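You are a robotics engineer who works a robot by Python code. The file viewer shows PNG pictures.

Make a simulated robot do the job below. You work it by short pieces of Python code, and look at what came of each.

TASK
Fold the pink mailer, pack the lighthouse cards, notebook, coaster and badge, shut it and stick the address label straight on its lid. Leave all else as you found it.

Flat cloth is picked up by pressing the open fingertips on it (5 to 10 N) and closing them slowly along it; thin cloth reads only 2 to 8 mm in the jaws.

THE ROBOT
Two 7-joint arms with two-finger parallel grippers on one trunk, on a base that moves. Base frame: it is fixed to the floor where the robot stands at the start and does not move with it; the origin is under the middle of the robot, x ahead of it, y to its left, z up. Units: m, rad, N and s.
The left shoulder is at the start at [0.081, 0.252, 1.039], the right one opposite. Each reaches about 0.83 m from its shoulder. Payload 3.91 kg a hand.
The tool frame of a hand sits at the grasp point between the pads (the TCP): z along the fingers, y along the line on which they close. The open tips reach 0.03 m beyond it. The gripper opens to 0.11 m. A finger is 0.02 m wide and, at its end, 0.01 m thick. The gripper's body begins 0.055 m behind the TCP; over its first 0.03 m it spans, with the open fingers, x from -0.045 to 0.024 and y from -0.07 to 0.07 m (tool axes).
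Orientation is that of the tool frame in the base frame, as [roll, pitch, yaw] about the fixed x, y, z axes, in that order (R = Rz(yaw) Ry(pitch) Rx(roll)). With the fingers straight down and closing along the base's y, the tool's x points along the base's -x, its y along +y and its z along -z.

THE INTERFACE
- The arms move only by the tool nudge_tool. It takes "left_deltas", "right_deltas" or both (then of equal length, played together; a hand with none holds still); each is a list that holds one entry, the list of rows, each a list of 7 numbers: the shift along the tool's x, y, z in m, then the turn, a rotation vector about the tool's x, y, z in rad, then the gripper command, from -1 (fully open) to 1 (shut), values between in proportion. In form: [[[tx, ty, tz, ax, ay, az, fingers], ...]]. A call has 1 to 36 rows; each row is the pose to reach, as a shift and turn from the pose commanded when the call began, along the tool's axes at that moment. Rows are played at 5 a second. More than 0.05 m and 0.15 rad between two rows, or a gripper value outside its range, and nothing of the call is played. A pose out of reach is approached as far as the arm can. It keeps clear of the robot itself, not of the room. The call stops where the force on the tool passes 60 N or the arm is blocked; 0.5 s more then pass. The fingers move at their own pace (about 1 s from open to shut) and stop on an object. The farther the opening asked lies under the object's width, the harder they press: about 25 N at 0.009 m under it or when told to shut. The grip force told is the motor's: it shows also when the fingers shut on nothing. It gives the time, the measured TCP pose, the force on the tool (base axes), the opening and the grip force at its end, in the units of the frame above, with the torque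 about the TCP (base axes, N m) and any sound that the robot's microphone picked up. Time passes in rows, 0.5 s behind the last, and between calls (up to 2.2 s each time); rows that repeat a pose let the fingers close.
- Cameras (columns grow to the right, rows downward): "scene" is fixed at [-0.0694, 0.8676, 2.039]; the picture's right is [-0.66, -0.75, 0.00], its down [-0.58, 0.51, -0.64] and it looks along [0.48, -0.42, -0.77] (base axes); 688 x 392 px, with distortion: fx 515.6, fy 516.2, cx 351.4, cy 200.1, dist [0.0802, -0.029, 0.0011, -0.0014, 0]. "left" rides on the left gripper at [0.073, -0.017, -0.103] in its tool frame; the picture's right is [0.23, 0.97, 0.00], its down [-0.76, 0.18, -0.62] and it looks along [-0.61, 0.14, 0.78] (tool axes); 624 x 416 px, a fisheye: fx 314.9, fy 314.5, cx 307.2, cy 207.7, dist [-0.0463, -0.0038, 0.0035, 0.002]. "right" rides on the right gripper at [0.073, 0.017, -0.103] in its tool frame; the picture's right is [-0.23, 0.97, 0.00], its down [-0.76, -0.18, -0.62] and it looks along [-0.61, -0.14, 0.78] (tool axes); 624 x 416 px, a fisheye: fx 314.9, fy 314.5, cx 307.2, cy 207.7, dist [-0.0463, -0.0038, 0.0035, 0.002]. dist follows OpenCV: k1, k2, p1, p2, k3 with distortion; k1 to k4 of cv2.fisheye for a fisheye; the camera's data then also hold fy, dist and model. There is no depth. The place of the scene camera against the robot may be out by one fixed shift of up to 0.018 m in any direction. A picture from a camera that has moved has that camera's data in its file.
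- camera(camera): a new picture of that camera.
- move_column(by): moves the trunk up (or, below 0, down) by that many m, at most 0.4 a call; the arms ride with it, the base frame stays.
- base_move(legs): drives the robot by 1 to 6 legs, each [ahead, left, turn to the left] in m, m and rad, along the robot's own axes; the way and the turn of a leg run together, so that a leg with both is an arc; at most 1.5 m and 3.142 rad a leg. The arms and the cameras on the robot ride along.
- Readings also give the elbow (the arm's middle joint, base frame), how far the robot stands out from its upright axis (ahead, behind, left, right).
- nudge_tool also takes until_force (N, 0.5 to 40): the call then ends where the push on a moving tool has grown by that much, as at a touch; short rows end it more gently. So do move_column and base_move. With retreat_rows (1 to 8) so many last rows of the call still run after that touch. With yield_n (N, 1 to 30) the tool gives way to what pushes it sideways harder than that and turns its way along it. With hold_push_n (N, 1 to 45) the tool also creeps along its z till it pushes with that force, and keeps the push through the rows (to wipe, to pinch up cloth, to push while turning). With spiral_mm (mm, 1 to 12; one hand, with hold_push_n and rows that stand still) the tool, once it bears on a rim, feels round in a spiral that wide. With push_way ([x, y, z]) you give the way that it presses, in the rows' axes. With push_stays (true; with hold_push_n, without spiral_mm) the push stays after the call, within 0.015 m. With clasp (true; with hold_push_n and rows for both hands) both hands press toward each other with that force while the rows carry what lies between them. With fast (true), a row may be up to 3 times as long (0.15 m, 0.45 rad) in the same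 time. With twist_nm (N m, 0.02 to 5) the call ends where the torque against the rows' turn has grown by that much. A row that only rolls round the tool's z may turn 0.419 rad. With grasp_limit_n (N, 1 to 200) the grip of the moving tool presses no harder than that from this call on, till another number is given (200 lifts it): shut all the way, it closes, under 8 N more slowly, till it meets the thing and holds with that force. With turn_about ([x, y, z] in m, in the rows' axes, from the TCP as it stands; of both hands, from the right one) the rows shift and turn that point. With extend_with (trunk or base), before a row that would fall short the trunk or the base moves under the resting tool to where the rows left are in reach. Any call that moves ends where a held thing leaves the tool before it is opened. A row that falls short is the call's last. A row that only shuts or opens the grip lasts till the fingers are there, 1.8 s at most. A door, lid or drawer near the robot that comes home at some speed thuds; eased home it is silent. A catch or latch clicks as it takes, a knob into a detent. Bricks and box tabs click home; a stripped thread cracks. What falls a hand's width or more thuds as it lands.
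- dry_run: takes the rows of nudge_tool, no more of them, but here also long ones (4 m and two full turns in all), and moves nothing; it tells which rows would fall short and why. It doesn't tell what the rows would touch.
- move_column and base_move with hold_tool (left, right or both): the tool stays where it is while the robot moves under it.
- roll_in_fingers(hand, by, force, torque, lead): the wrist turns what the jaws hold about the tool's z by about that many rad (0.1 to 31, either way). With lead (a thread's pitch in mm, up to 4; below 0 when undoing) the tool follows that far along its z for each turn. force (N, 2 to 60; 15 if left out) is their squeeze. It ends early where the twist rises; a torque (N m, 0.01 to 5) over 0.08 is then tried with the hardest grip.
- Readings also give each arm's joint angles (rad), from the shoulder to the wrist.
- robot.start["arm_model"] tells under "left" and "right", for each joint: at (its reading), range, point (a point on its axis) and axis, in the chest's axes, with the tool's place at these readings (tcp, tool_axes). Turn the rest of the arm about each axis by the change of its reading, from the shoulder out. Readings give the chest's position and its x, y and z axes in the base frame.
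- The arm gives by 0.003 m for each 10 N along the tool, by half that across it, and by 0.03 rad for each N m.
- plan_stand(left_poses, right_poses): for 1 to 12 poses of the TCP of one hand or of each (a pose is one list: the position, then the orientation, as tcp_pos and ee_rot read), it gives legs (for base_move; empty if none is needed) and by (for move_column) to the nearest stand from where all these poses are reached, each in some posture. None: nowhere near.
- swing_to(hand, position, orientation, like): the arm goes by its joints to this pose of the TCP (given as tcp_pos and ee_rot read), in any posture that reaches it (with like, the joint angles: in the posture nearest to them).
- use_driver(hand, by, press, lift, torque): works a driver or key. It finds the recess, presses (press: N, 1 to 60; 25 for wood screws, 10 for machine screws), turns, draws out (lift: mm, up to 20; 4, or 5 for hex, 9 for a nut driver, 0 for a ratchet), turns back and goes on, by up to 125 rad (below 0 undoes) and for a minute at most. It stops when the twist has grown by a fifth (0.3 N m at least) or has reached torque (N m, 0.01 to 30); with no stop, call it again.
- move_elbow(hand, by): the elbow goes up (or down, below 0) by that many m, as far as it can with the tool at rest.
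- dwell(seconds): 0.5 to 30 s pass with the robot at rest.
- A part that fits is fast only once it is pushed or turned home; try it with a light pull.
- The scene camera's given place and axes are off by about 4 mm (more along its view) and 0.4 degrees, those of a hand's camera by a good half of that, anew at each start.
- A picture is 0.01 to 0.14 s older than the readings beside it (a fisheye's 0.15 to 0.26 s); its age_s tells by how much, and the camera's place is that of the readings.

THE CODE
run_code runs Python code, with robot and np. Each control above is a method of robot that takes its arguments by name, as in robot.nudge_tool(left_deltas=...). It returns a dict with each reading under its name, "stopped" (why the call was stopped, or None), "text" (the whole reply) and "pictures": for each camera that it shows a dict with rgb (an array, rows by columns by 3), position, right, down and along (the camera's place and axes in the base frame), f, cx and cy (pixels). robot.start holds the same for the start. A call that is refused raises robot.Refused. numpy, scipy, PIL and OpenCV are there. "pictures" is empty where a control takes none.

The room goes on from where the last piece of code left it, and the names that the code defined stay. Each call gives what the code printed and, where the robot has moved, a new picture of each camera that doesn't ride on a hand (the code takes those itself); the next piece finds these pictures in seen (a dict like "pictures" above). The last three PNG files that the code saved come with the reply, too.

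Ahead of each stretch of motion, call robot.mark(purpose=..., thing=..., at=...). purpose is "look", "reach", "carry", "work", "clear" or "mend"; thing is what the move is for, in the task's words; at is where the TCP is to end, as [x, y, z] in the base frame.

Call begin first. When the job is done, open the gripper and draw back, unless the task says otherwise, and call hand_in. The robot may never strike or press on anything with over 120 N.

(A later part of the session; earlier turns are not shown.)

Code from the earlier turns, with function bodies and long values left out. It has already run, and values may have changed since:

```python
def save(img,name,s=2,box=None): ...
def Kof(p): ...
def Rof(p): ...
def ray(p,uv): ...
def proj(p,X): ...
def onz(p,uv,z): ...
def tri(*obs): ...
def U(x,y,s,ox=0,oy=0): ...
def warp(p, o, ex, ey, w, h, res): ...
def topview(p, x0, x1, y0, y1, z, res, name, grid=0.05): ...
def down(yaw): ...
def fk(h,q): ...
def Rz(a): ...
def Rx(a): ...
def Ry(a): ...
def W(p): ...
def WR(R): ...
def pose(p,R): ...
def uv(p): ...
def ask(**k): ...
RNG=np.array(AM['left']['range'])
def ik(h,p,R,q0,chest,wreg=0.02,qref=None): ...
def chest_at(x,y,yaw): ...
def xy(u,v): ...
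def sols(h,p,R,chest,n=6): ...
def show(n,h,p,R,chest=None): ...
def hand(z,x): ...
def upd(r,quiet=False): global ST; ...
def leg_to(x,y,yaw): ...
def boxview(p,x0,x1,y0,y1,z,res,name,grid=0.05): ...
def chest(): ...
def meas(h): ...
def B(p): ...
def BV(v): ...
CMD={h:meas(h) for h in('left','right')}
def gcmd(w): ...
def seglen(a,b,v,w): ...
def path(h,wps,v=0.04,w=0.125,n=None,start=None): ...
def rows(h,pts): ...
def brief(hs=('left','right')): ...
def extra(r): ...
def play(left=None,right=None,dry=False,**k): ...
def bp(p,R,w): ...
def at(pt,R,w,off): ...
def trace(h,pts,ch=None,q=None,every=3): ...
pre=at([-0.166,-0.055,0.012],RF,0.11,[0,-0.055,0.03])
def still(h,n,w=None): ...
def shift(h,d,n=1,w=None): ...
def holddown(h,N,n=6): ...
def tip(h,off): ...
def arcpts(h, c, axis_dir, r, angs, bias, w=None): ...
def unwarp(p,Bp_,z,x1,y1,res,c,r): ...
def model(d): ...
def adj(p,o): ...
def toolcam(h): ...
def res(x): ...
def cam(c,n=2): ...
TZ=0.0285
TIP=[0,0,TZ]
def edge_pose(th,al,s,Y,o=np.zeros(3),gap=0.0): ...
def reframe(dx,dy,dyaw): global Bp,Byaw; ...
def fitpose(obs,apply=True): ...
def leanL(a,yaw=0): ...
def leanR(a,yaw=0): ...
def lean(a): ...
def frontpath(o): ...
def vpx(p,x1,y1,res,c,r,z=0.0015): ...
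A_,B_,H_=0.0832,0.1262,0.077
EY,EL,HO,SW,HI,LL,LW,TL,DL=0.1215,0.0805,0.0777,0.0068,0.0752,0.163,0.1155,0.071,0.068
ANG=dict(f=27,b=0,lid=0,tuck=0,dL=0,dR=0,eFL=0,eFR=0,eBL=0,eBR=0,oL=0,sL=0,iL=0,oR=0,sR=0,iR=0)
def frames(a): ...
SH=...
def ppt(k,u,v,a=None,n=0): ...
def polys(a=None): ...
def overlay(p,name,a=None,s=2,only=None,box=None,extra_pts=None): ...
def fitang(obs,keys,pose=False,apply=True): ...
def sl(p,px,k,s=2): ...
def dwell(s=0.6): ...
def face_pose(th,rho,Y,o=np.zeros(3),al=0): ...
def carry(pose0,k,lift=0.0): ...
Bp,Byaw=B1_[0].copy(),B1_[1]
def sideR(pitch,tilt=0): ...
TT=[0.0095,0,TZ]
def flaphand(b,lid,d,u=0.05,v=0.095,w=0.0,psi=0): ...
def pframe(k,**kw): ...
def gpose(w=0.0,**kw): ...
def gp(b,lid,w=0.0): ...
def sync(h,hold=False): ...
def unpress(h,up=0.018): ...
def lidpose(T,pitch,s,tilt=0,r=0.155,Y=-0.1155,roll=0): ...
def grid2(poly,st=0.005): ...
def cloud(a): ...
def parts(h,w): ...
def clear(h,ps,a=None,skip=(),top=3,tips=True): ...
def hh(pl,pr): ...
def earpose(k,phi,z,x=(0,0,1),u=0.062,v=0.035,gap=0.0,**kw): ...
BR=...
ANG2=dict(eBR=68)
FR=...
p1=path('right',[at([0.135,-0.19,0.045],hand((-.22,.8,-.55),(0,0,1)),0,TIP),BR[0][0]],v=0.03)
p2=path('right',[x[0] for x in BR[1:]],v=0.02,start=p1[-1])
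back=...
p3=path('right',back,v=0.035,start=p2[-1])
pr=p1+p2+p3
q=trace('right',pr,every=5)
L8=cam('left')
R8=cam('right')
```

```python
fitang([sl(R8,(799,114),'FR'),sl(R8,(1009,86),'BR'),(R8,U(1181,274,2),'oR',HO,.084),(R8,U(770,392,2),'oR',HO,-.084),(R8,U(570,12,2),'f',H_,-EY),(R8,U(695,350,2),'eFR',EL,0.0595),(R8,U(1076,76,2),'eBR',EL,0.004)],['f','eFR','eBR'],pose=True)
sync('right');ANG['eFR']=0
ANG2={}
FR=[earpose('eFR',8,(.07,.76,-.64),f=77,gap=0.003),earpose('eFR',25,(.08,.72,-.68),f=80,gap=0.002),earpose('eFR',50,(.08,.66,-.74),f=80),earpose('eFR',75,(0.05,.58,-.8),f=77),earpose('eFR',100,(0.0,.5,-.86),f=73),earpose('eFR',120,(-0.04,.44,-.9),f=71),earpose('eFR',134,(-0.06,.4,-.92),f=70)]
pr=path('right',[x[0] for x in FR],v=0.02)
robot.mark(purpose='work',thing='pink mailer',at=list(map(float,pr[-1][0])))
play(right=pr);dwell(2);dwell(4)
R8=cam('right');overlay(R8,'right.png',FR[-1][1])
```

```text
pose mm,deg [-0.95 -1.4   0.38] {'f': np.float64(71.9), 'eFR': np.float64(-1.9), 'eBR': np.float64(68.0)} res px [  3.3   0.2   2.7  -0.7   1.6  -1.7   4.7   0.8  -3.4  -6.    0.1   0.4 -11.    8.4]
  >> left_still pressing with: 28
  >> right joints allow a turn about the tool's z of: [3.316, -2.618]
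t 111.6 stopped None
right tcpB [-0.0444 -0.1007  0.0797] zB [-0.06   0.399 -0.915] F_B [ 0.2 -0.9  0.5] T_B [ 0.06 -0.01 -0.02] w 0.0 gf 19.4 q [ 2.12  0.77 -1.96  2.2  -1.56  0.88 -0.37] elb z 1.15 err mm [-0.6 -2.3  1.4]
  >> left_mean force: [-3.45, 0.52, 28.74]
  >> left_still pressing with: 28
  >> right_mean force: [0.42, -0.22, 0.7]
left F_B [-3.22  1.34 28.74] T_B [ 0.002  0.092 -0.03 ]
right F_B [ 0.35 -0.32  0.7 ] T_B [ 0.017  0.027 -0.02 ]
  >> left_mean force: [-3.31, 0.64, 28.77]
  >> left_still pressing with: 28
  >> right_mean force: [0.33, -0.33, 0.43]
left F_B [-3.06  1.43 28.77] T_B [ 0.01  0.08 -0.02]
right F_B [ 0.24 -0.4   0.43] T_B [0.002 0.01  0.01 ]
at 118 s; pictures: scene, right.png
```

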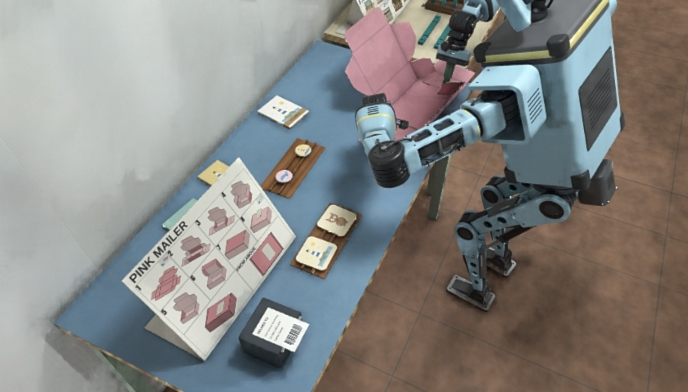

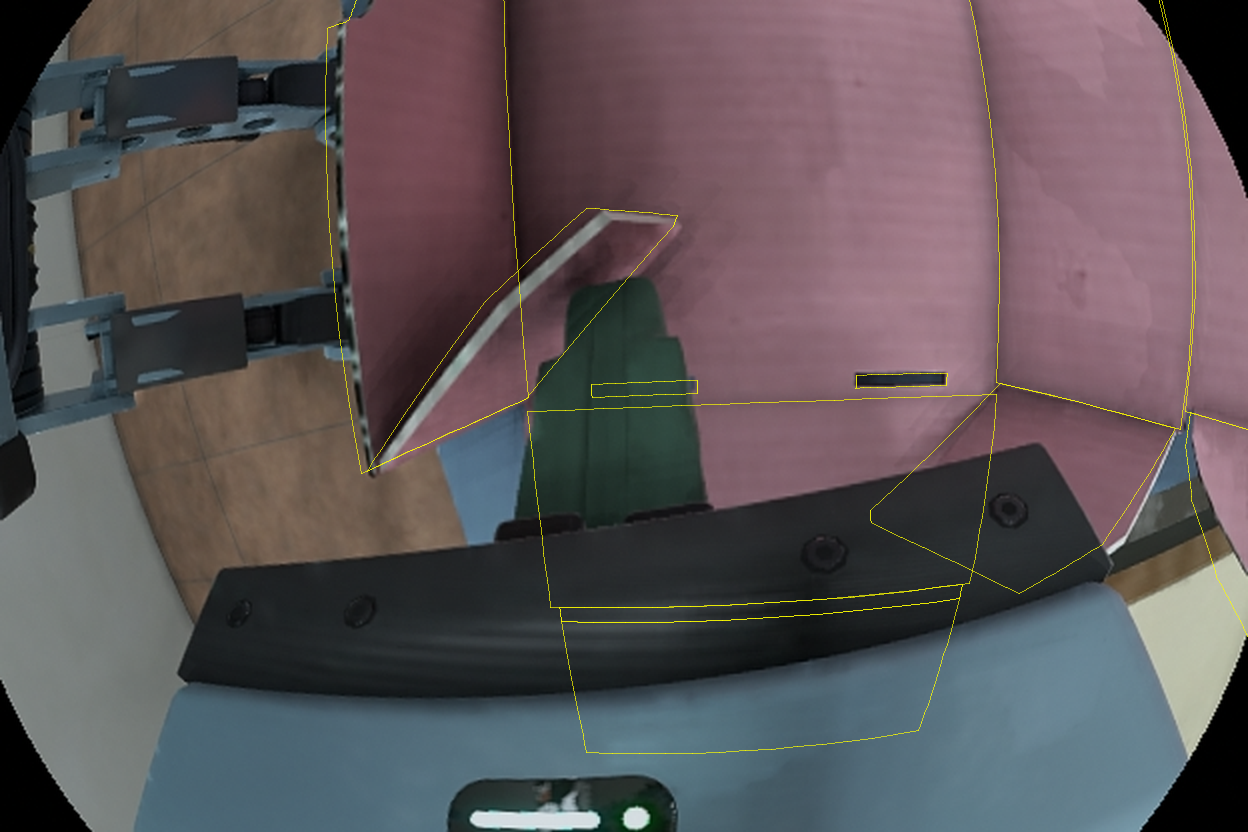

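```python
ANG.update(eFR=70,f=73)
def facepose(k,a,R,u,v,w=0.0,gap=0.0,side=None):
    """shut fingertips touch the outer face of panel k at (u,v)"""
    o,e,s,n=frames(a)[k];kk=n@R;sup=0.0095*abs(kk[0])+0.008*abs(kk[1])
    return at(o+u*e+v*s-n*(sup+0.0015+gap),R,w,TIP)
sync('right')
ret=[earpose('eFR',105,(0.0,.48,-.87),f=72)[0],earpose('eFR',68,(0.03,.56,-.82),f=73,gap=0.003)[0],at([-0.05,-0.23,0.05],sideR(52),0,TIP),at([-0.064,-0.311,0.02],sideR(50),0,TT)]
pr=path('right',ret,v=0.032)
u_=unpress('left',0.022)
pl=[(CMD['left'][0],CMD['left'][1],0.0)]*0+u_+path('left',[at([0.0,0.07,0.035],leanL(36),0,TIP),at([0.0,0.022,0.016],leanL(40),0,TIP)],start=u_[-1],v=0.035)
print(len(pr),len(pl));print([clear('left',x,top=1) for x in pl[2:]])
robot.mark(purpose='reach',thing='pink mailer',at=list(map(float,pr[-1][0])))
play(right=pr)
robot.mark(purpose='work',thing='pink mailer',at=list(map(float,pl[-1][0])))
play(pl);sync('left');holddown('left',24,8);print(tip('left',TIP))
L8=cam('left');R8=cam('right')
overlay(R8,'right.png');overlay(L8,'left.png');boxview(R8,-0.15,0.1,-0.38,-0.14,0.0,0.00025,'a.png',0.01)
```

```text
9 9
['tip+/iL 23', 'tip+/oL 25', 'tip+/oL 26', 'tip+/oL 28', 'tip+/table 30', 'tip+/table 25', 'tip+/table 10']
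  >> left_still pressing with: 28
  >> right joints allow a turn about the tool's z of: [4.363, -1.396]
t 120.6 stopped None
right tcpB [-0.0631 -0.3376  0.0368] zB [-0.006  0.643 -0.765] F_B [ 0.5 -0.5 -0.4] T_B [-0.04  0.01  0.03] w 0.0 gf 19.7 q [ 1.87  1.49 -1.91  1.99 -1.01  0.89 -1.47] elb z 1.12 err mm [ 0.9 -1.   1.1]
  >> left joints allow a turn about the tool's z of: [1.047, -5.061]
t 123.0 stopped None
left tcpB [0.0006 0.0398 0.0402] zB [-0.005 -0.634 -0.773] F_B [-0.5 -0.3  0.6] T_B [-0.03  0.02  0.  ] w 0.0 gf 19.5 q [ 1.5   0.7  -1.41  2.   -1.78  0.91 -1.93] elb z 1.0039 err mm [ 0.6 -0.5  2.4]
  >> left_mean force: [-1.34, 3.01, 14.53]
  >> left_still pressing with: 24
  >> right_mean force: [-0.01, -0.17, 0.01]
  >> left joints allow a turn about the tool's z of: [1.047, -5.585]
t 124.8 stopped None
left tcpB [0.0011 0.0399 0.0285] zB [ 0.    -0.647 -0.763] F_B [-1.6  5.5 24. ] T_B [-0.14  0.   -0.03] w 0.0 gf 19.3 q [ 1.47  0.7  -1.42  1.98 -1.79  0.87 -1.97] elb z 0.9972 err mm [-0.2  2.9  6.1]
[0.0012 0.0214 0.0068]
at 125 s; pictures: scene, right.png, left.png, a.png
```

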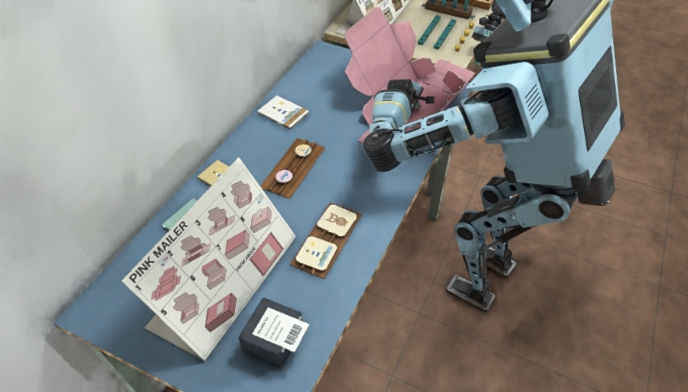

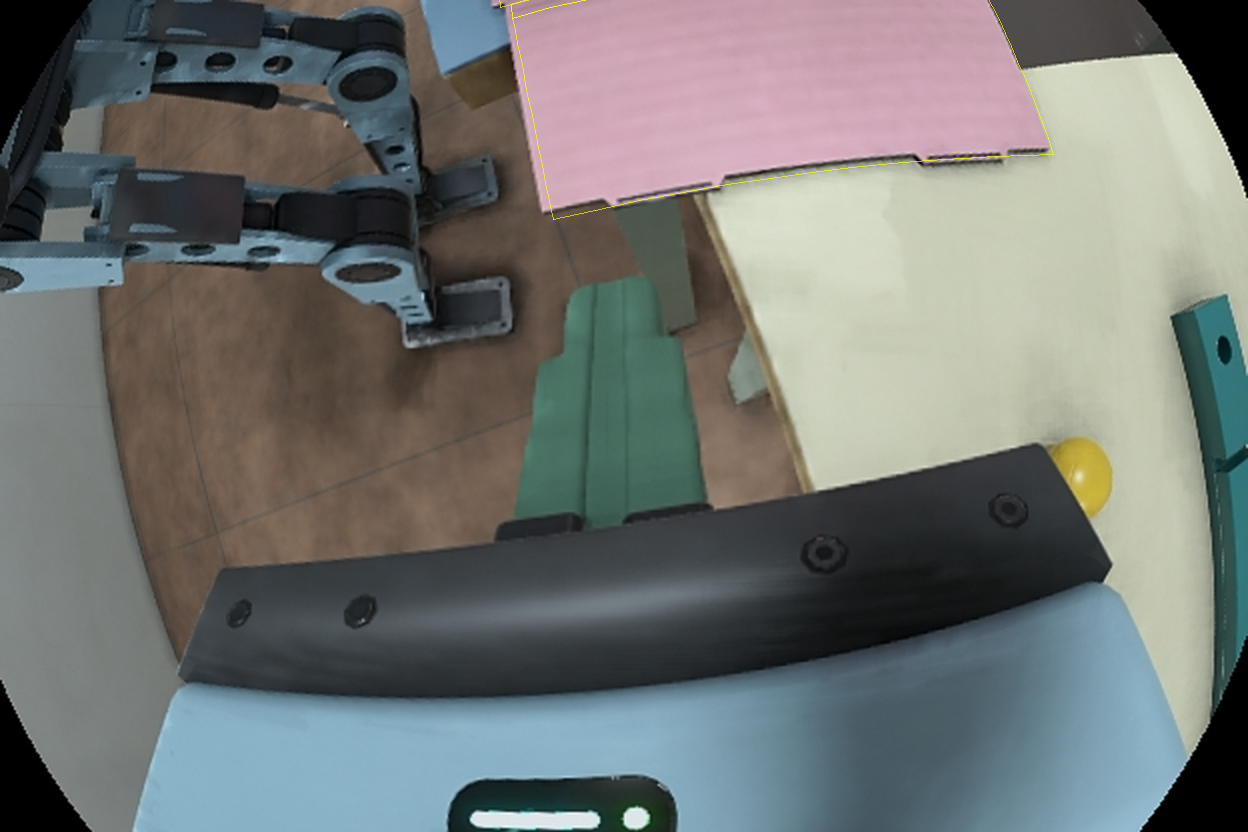

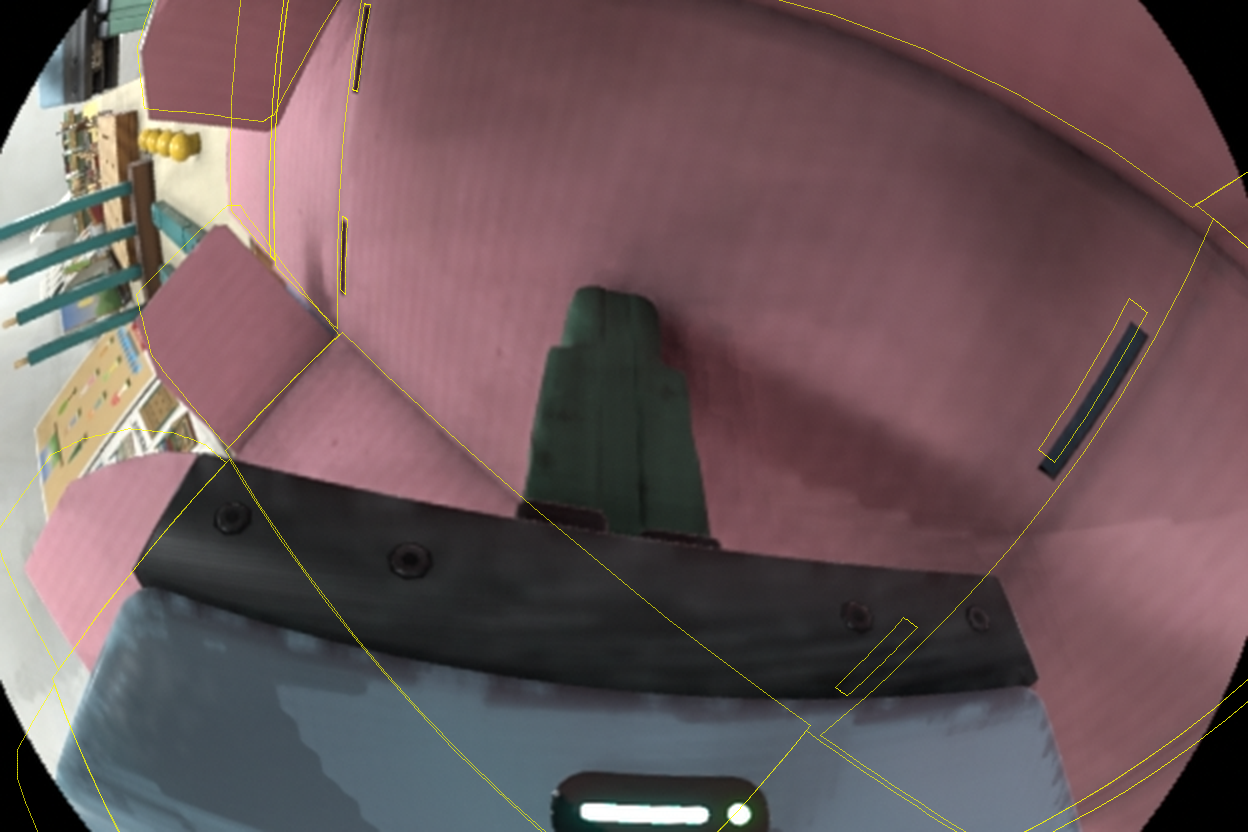

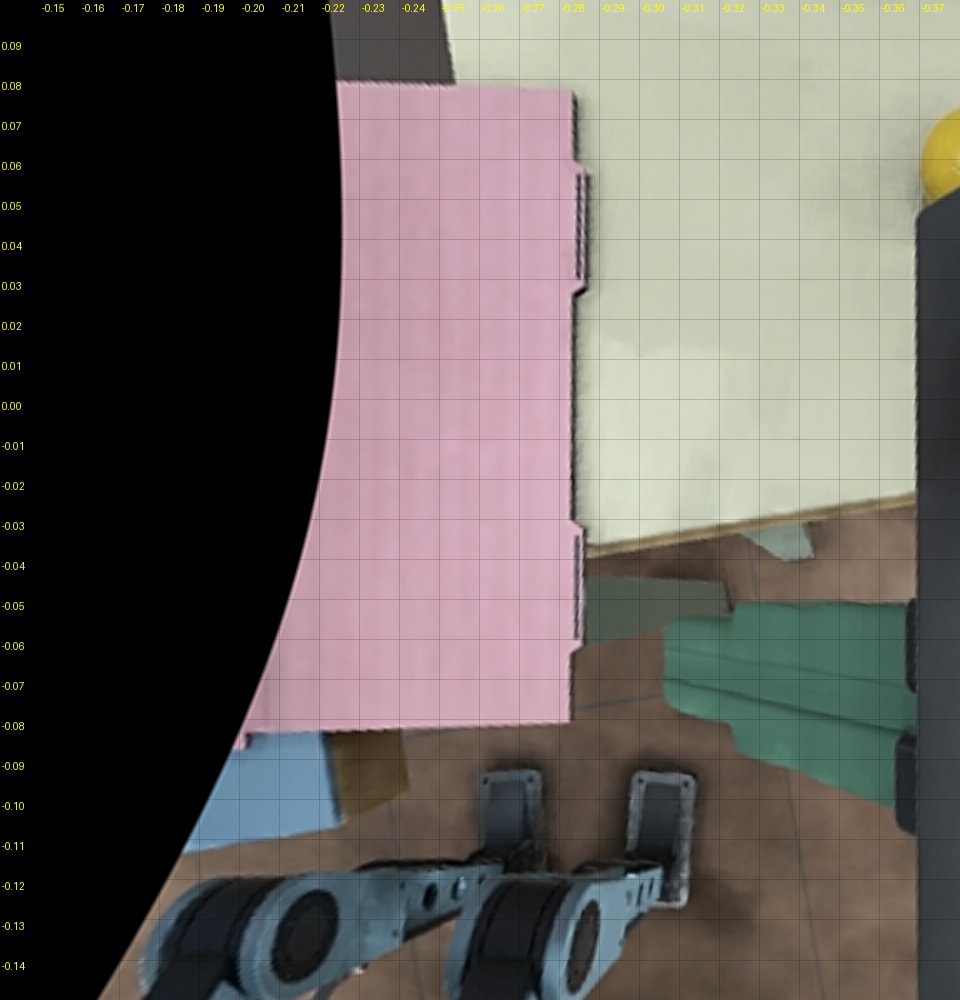

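```python
L9=cam('left');R9=cam('right');S9=cam('scene')
overlay(L9,'a.png');overlay(R9,'b.png');save(S9['rgb'],'c.png',2)
brief()
```

```text
left tcpB [0.0011 0.0399 0.0285] zB [ 0.    -0.647 -0.763] F_B [-1.6  5.5 24. ] T_B [-0.14  0.   -0.03] w 0.0 gf 19.3 q [ 1.47  0.7  -1.42  1.98 -1.79  0.87 -1.97] elb z 0.9972 err mm [-0.2  2.9  6.1]
right tcpB [-0.0626 -0.3347  0.0365] zB [-0.002  0.64  -0.768] F_B [-0.  -0.5  0. ] T_B [-0.01  0.    0.  ] w 0.0 gf 19.5 q [ 1.87  1.49 -1.91  1.99 -1.01  0.89 -1.47] elb z 1.1213 err mm [1.4 1.9 0.8]
at 125 s; pictures: a.png, b.png, c.png
```

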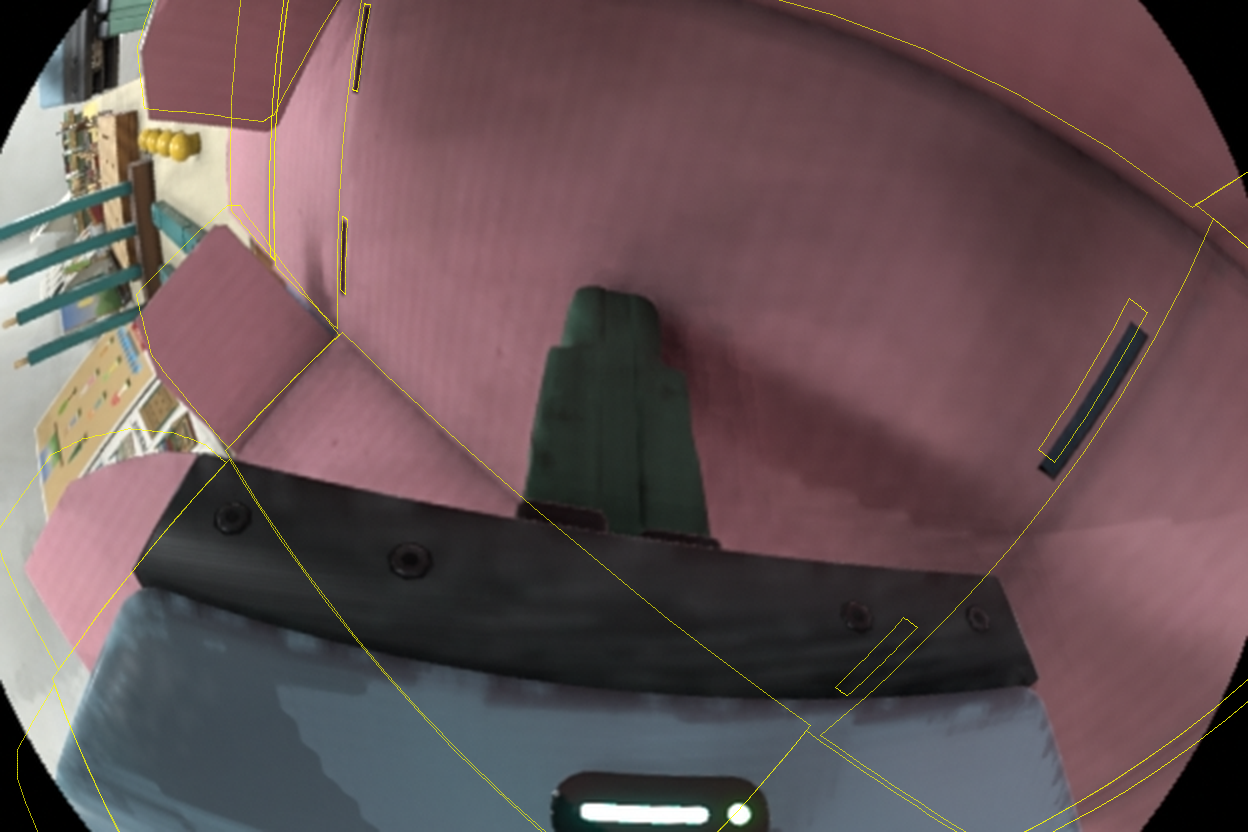

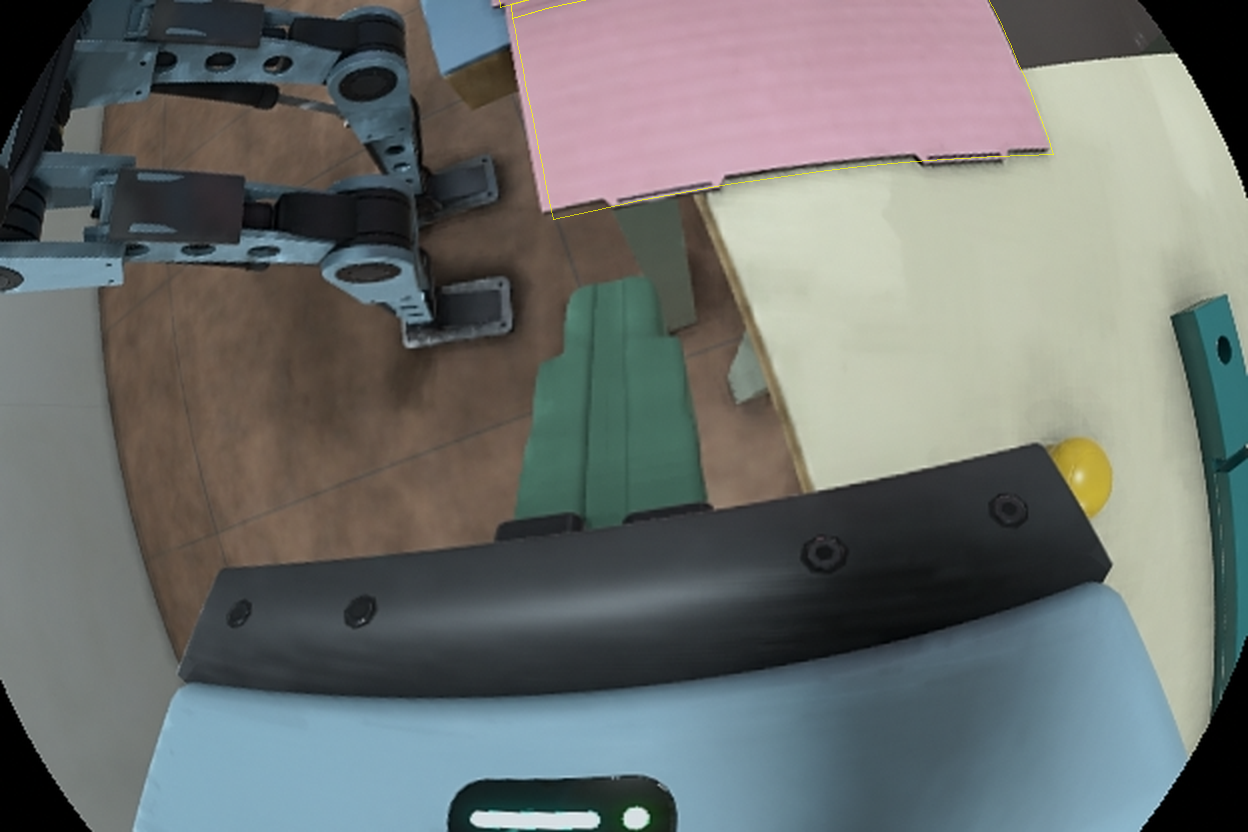

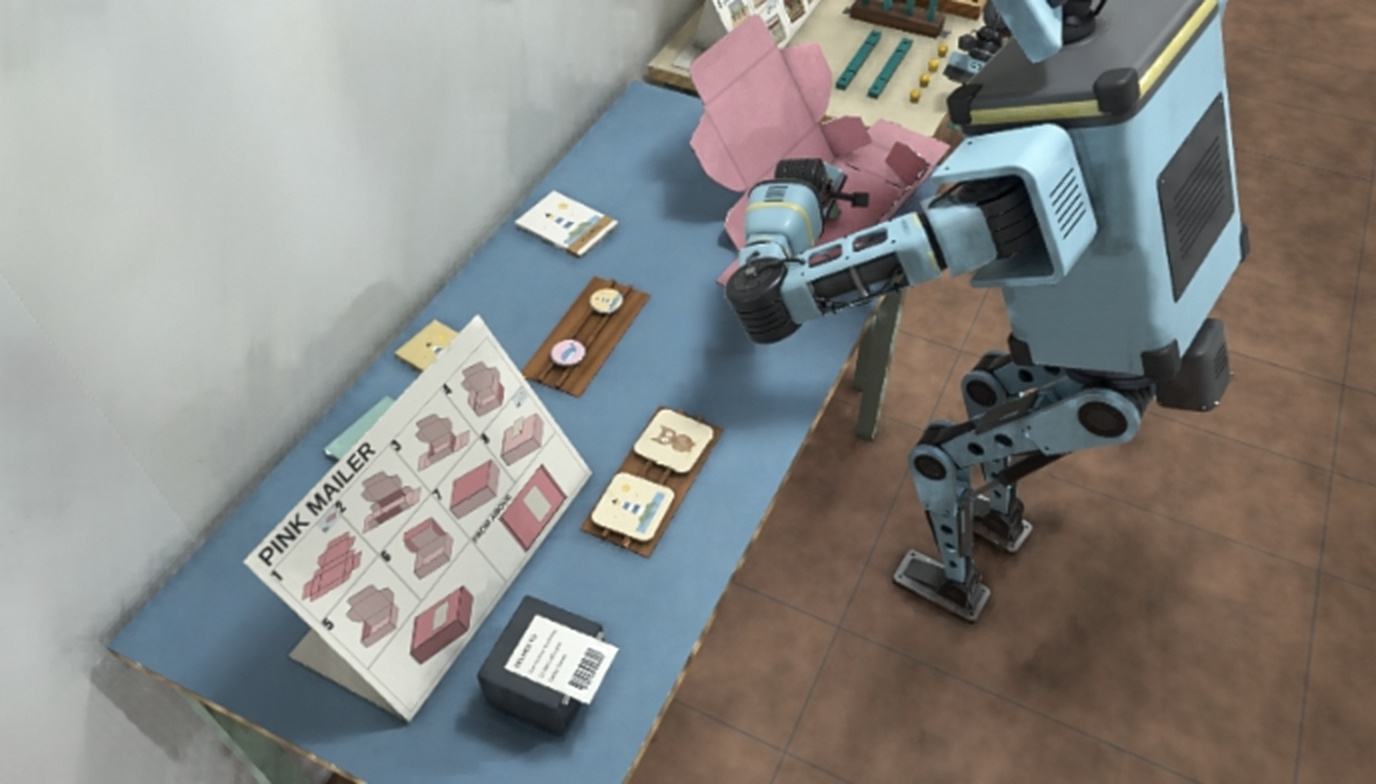

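```python
print({k:np.round(v,4).tolist() for k,v in SH.items()})
fitang([sl(L9,(1092,400),'FL'),sl(L9,(344,255),'BR'),sl(L9,(361,48),'FR')],[],pose=True)
overlay(L9,'a.png');overlay(R9,'b.png')
for px in [(550,213),(1052,150),(612,204),(716,187),(922,161),(1003,157),(800,166)]:
    print(px,B(onz(R9,*U(*px,2),Bp[2]+0.002)) if True else 0)
print(Bp,np.degrees(Byaw))
```

```text
{'f': [[0.0, -0.1215], [0.077, -0.1215], [0.077, -0.0105], [0.07, -0.007], [0.0675, 0.0], [0.07, 0.007], [0.077, 0.0105], [0.077, 0.1215], [0.0, 0.1215]], 'b': [[0.0, -0.1215], [0.077, -0.1215], [0.077, 0.1215], [0.0, 0.1215]], 'lid': [[0.0, -0.1155], [0.163, -0.1155], [0.163, 0.1155], [0.0, 0.1155]], 'tuck': [[0.0, -0.1115], [0.059, -0.108], [0.071, -0.096], [0.071, 0.096], [0.059, 0.108], [0.0, 0.1115]], 'dL': [[0.0, 0.002], [0.012, 0.004], [0.027, 0.012], [0.045, 0.029], [0.06, 0.052], [0.068, 0.072], [0.068, 0.132], [0.0, 0.155]], 'dR': [[0.0, 0.002], [0.012, 0.004], [0.027, 0.012], [0.045, 0.029], [0.06, 0.052], [0.068, 0.072], [0.068, 0.132], [0.0, 0.155]], 'eFL': [[0.0, 0.002], [0.0765, 0.002], [0.0805, 0.006], [0.0805, 0.0595], [0.056, 0.0715], [0.0, 0.075]], 'eFR': [[0.0, 0.002], [0.0765, 0.002], [0.0805, 0.006], [0.0805, 0.0595], [0.056, 0.0715], [0.0, 0.075]], 'eBL': [[0.0, 0.002], [0.0765, 0.002], [0.0805, 0.006], [0.0805, 0.0595], [0.056, 0.0715], [0.0, 0.075]], 'eBR': [[0.0, 0.002], [0.0765, 0.002], [0.0805, 0.006], [0.0805, 0.0595], [0.056, 0.0715], [0.0, 0.075]], 'oL': [[0.0, -0.084], [0.0777, -0.084], [0.0777, 0.084], [0.0, 0.084]], 'sL': [[0.0, -0.0805], [0.0068, -0.0805], [0.0068, 0.0805], [0.0, 0.0805]], 'iL': [[0.0, -0.0805], [0.0752, -0.0775], [0.0752, 0.0775], [0.0, 0.0805]], 'oR': [[0.0, -0.084], [0.0777, -0.084], [0.0777, 0.084], [0.0, 0.084]], 'sR': [[0.0, -0.0805], [0.0068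, -0.0805], [0.0068, 0.0805], [0.0, 0.0805]], 'iR': [[0.0, -0.0805], [0.0752, -0.0775], [0.0752, 0.0775], [0.0, 0.0805]]}
pose mm,deg [ 1.27  0.81 -0.67] {} res px [-0.2 -0.1 -0.   0.4  0.7 -0.3]
Traceback (most recent call last):
  File "code71", line 5, in <module>
    print(px,B(onz(R9,*U(*px,2),Bp[2]+0.002)) if True else 0)
               ~~~^^^^^^^^^^^^^^^^^^^^^^^^^^
TypeError: onz() takes 3 positional arguments but 4 were given
at 125 s; pictures: a.png, b.png
```

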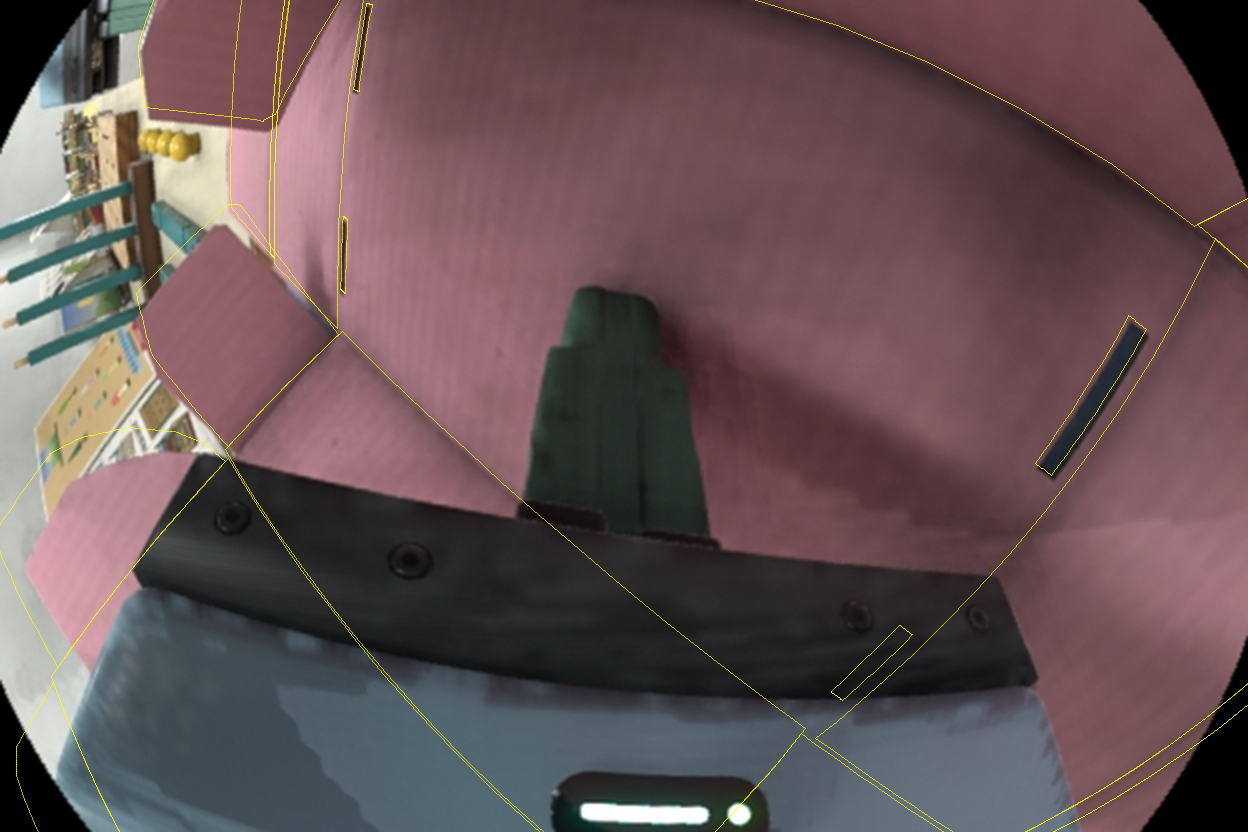

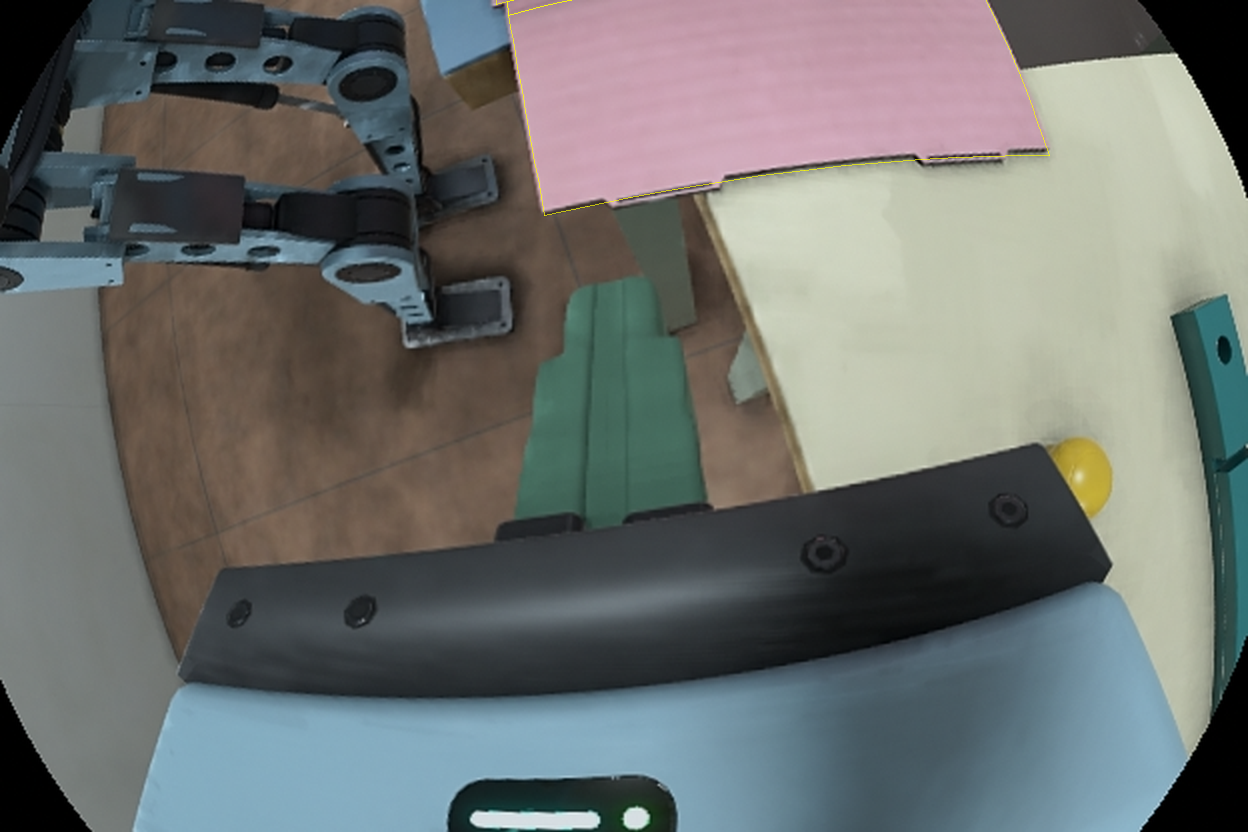

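```python
for px in [(550,213),(1052,150),(612,204),(716,187),(922,161),(1003,157),(800,166),(695,195),(810,490)]:
    print(px,B(onz(R9,U(*px,2),Bp[2]+0.001)))
print(RNG.round(2))
def wallang(sd,th,phi,smax=95):
    s=min(max(phi-5,phi*0.55),smax)
    return dict(ANG,**{'o'+sd:th,'s'+sd:s,'i'+sd:phi-s})
RE=0.0753
def rollpose(sd,th,phi,a,X,s=0.014,w=0.0,gap=0.0,ang=None):
    """the inner finger's outer flank / tip edge carries the inner wall"""
    A=ang or wallang(sd,th,phi); R=leanR(a) if sd=='R' else leanL(a); sg=1 if sd=='R' else -1
    if th+phi<90-a: P=ppt('i'+sd,RE,X,A,-0.001); off=[0,sg*(w/2+0.0095+gap),TZ-s]
    else: P=ppt('i'+sd,RE-s,X,A,-0.0012-gap); off=[0,sg*(w/2+0.0095),TZ]
    return at(P,R,w,off),A
X0=-0.058
keys=[(0,0,30),(5,7,28),(9,19,20),(13,35,10),(18,55,5),(28,68,5),(45,70,5),(65,66,8),(85,60,10)]
PL=(CMD['left'][0],CMD['left'][1],0.0)
for k in keys:
    ps,A=rollpose('R',*k,X0); print(k,B(ps[0]),clear('right',ps,A,skip=('iR',)),hh(PL,ps))
pre,_=rollpose('R',0,0,30,X0,gap=0.008)
pre0=(pre[0]+Rz(Byaw)@[0,-0.012,0.012],pre[1],0.0)
print(B(pre[0]),B(pre0[0]))
P1=path('right',[pre0,pre]); print(len(P1))
q=trace('right',P1); P2=path('right',[rollpose('R',*k,X0)[0] for k in keys],v=0.012,start=pre); trace('right',P2,q=q)
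play(right=P1,dry=True)
```

```text
Traceback (most recent call last):
  File "code72", line 2, in <module>
    print(px,B(onz(R9,U(*px,2),Bp[2]+0.001)))
             ~^^^^^^^^^^^^^^^^^^^^^^^^^^^^^^
  File "code10", line 8, in B
    def B(p): return Rz(-Byaw)@(np.array(p)-Bp)
                     ~~~~~~~~~^^~~~~~~~~~~~~~~~
ValueError: matmul: Input operand 1 has a mismatch in its core dimension 0, with gufunc signature (n?,k),(k,m?)->(n?,m?) (size 1 is different from 3)
at 125 s; pictures: none, as the robot has not moved
```

```python
for px in [(550,213),(1052,150),(612,204),(716,187),(922,161),(1003,157),(800,166),(695,195),(810,490)]:
    print(px,B(onz(R9,U(*px,2),Bp[2]+0.001)[0]))
print(RNG.round(2))
def wallang(sd,th,phi,smax=95):
    s=min(max(phi-5,phi*0.55),smax)
    return dict(ANG,**{'o'+sd:th,'s'+sd:s,'i'+sd:phi-s})
RE=0.0753
def rollpose(sd,th,phi,a,X,s=0.014,w=0.0,gap=0.0,ang=None):
    """the inner finger's outer flank / tip edge carries the inner wall"""
    A=ang or wallang(sd,th,phi); R=leanR(a) if sd=='R' else leanL(a); sg=1 if sd=='R' else -1
    if th+phi<90-a: P=ppt('i'+sd,RE,X,A,-0.001); off=[0,sg*(w/2+0.0095+gap),TZ-s]
    else: P=ppt('i'+sd,RE-s,X,A,-0.0012-gap); off=[0,sg*(w/2+0.0095),TZ]
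    return at(P,R,w,off),A
X0=-0.058
keys=[(0,0,30),(5,7,28),(9,19,20),(13,35,10),(18,55,5),(28,68,5),(45,70,5),(65,66,8),(85,60,10)]
PL=(CMD['left'][0],CMD['left'][1],0.0)
for k in keys:
    ps,A=rollpose('R',*k,X0); print(k,B(ps[0]),clear('right',ps,A,skip=('iR',)),hh(PL,ps))
pre,_=rollpose('R',0,0,30,X0,gap=0.008)
pre0=(pre[0]+Rz(Byaw)@[0,-0.012,0.012],pre[1],0.0)
print(B(pre[0]),B(pre0[0]))
P1=path('right',[pre0,pre]); print(len(P1))
q=trace('right',P1); P2=path('right',[rollpose('R',*k,X0)[0] for k in keys],v=0.012,start=pre); trace('right',P2,q=q)
play(right=P1,dry=True)
```

```text
(550, 213) [-0.076  -0.2853  0.001 ]
(1052, 150) [ 0.0797 -0.284   0.001 ]
(612, 204) [-0.059  -0.2866  0.001 ]
(716, 187) [-0.0308 -0.2871  0.001 ]
(922, 161) [ 0.0299 -0.2863  0.001 ]
(1003, 157) [ 0.0587 -0.2862  0.001 ]
(800, 166) [-0.0067 -0.2843  0.001 ]
(695, 195) [-0.0367 -0.2884  0.001 ]
(810, 490) [-0.021  -0.3693  0.001 ]
[[-1.15  2.97]
 [-0.4   2.57]
 [-2.57  2.57]
 [ 0.03  2.51]
 [-2.86  2.86]
 [-2.01  2.01]
 [-3.    3.  ]]
(0, 0, 30) [-0.058  -0.3015  0.008 ] tip-/table -21 tip+/table -17 fin-/table -8 hands body/body 287
(5, 7, 28) [-0.058  -0.2994  0.032 ] tip-/table 3 tip+/table 7 fin-/table 17 hands body/body 281
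(9, 19, 20) [-0.058  -0.29    0.0609] tip-/table 31 tip+/table 34 fin-/table 47 hands body/body 262
(13, 35, 10) [-0.058  -0.2699  0.0912] tip-/table 62 tip+/table 63 tip+/sR 63 hands body/body 233
(18, 55, 5) [-0.058  -0.2363  0.1168] tip+/sR 61 tip-/sR 64 tip+/oR 68 hands body/body 201
(28, 68, 5) [-0.058  -0.2014  0.1331] tip+/eFR 50 tip-/eFR 58 fin+/eFR 58 hands body/body 176
(45, 70, 5) [-0.058  -0.1659  0.1462] tip+/eFR 35 tip-/eFR 39 fin+/eFR 53 hands body/body 154
(65, 66, 8) [-0.058  -0.1291  0.1511] tip-/eFR 36 tip+/eFR 40 tip-/sR 48 hands body/body 134
(85, 60, 10) [-0.058  -0.0925  0.1455] tip-/sR 44 tip-/eFR 51 tip-/oR 51 hands body/tip+ 100
[-0.058  -0.3084  0.004 ] [-0.058  -0.3204  0.016 ]
13
   0 [ 1.87  1.49 -1.91  2.   -1.03  0.9  -1.57] err 0.0002 elbowB [-0.31 -0.58  0.32]
   3 [ 1.87  1.47 -1.89  2.01 -1.09  0.92 -1.88] err 0.0000 elbowB [-0.3  -0.58  0.32]
   6 [ 1.86  1.46 -1.88  2.03 -1.17  0.92 -2.18] err 0.0000 elbowB [-0.3  -0.58  0.32]
   9 [ 1.85  1.44 -1.88  2.05 -1.25  0.9  -2.47] err 0.0000 elbowB [-0.29 -0.58  0.32]
   12 [ 1.82  1.38 -1.91  2.07 -1.37  0.81 -2.67] err 0.0000 elbowB [-0.27 -0.57  0.31]
   0 [ 1.83  1.38 -1.9   2.1  -1.4   0.82 -2.63] err 0.0000 elbowB [-0.27 -0.57  0.31]
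   3 [ 1.92  1.38 -1.86  2.19 -1.5   0.96 -2.44] err 0.0000 elbowB [-0.27 -0.57  0.32]
   6 [ 2.01  1.31 -1.83  2.29 -1.61  1.15 -2.19] err 0.0000 elbowB [-0.24 -0.57  0.33]
   9 [ 2.08  1.18 -1.8   2.34 -1.63  1.3  -2.  ] err 0.0000 elbowB [-0.21 -0.55  0.34]
   12 [ 2.12  1.06 -1.78  2.35 -1.61  1.37 -1.86] err 0.0000 elbowB [-0.17 -0.53  0.35]
   15 [ 2.14  0.95 -1.75  2.35 -1.57  1.38 -1.76] err 0.0000 elbowB [-0.14 -0.51  0.36]
   18 [ 2.15  0.84 -1.72  2.33 -1.54  1.38 -1.67] err 0.0000 elbowB [-0.12 -0.48  0.37]
   21 [ 2.14  0.76 -1.69  2.3  -1.54  1.34 -1.6 ] err 0.0000 elbowB [-0.1  -0.46  0.37]
   24 [ 2.12  0.66 -1.69  2.27 -1.56  1.3  -1.54] err 0.0000 elbowB [-0.08 -0.43  0.36]
13 rows: every row is in reach
at 125 s; pictures: scene
```

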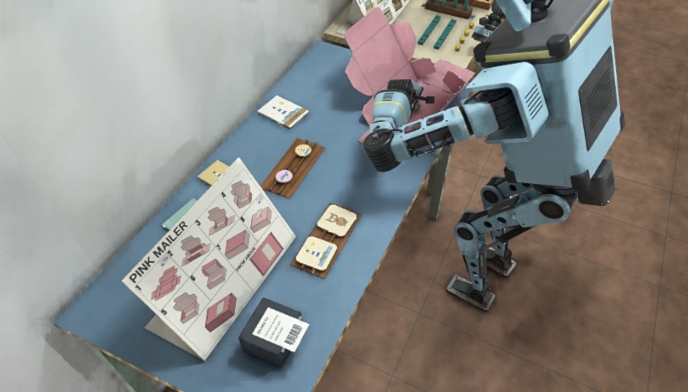

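```python
RE=0.076;X0=-0.056
pre,_=rollpose('R',0,0,30,X0,gap=0.006)
pre0=(pre[0]+Rz(Byaw)@[0,-0.010,0.018],pre[1],0.0)
robot.mark(purpose='reach',thing='pink mailer: end of the right side wall',at=list(map(float,pre[0])))
P1=path('right',[pre0,pre]);play(right=P1)
R10=cam('right');overlay(R10,'a.png')
```

```text
>> left_still pressing with: 24
  >> right joints allow a turn about the tool's z of: [5.76, -0.349]
t 128.2 stopped None
right tcpB [-0.0544 -0.3054  0.0062] zB [-0.007  0.501 -0.866] F_B [-0.7 -0.4 -0.6] T_B [-0.02  0.    0.02] w 0.0 gf 20.0 q [ 1.81  1.37 -1.89  2.06 -1.36  0.82 -2.67] elb z 1.11 err mm [1.6 1.9 1.2]
at 128 s; pictures: scene, a.png
```

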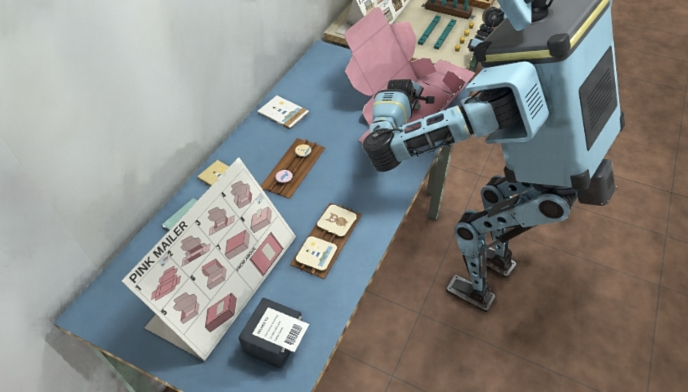

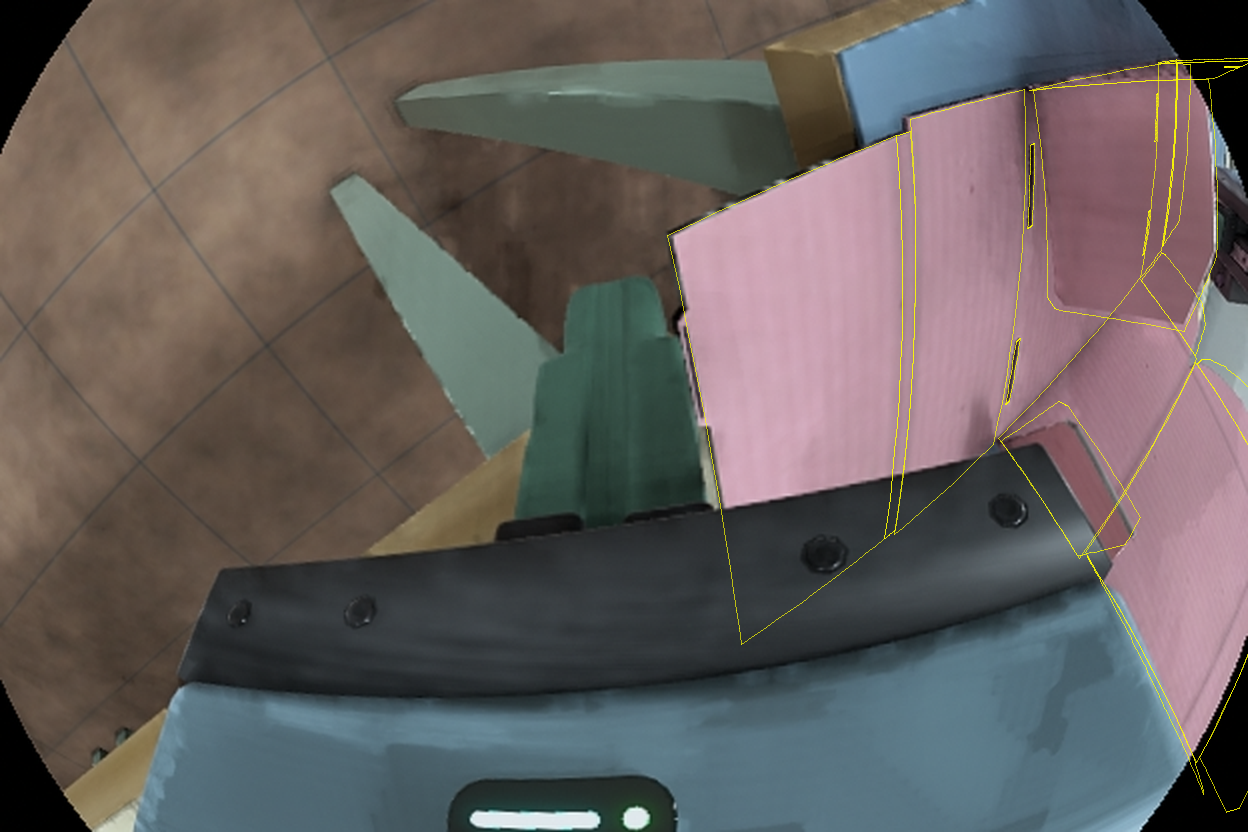

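```python
sync('right')
K=[(0,0,30),(5,7,28),(9,19,20),(13,35,10),(18,55,5)]
wp=[rollpose('R',*k,X0)[0] for k in K]
P=path('right',wp,v=0.011,w=0.07);print(len(P))
robot.mark(purpose='work',thing='pink mailer: fold the right side wall up',at=list(map(float,wp[-1][0])))
play(right=P)
R11=cam('right');L11=cam('left');A=wallang('R',18,55);overlay(R11,'a.png',A);overlay(L11,'b.png',A);brief()
```

```text
13
  >> left_still pressing with: 24
  >> right joints allow a turn about the tool's z of: [4.887, -1.047]
t 131.3 stopped None
right tcpB [-0.0559 -0.2383  0.1169] zB [ 0.006  0.079 -0.997] F_B [ 1.2 -2.7  0.7] T_B [-0.02 -0.05 -0.02] w 0.0 gf 19.5 q [ 2.17  1.09 -1.83  2.35 -1.61  1.35 -1.88] elb z 1.1544 err mm [ 0.1 -1.7 -0.6]
left tcpB [-0.0005  0.0389  0.0286] zB [ 0.008 -0.647 -0.763] F_B [-1.3  5.3 22.4] T_B [-0.13  0.07 -0.04] w 0.0 gf 19.9 q [ 1.47  0.7  -1.42  1.98 -1.79  0.88 -1.96] elb z 0.9983 err mm [-0.2  2.8  6.2]
right tcpB [-0.0559 -0.2383  0.1169] zB [ 0.006  0.079 -0.997] F_B [ 1.2 -2.7  0.7] T_B [-0.02 -0.05 -0.02] w 0.0 gf 19.5 q [ 2.17  1.09 -1.83  2.35 -1.61  1.35 -1.88] elb z 1.1544 err mm [ 0.1 -1.7 -0.6]
at 131 s; pictures: scene, a.png, b.png
```

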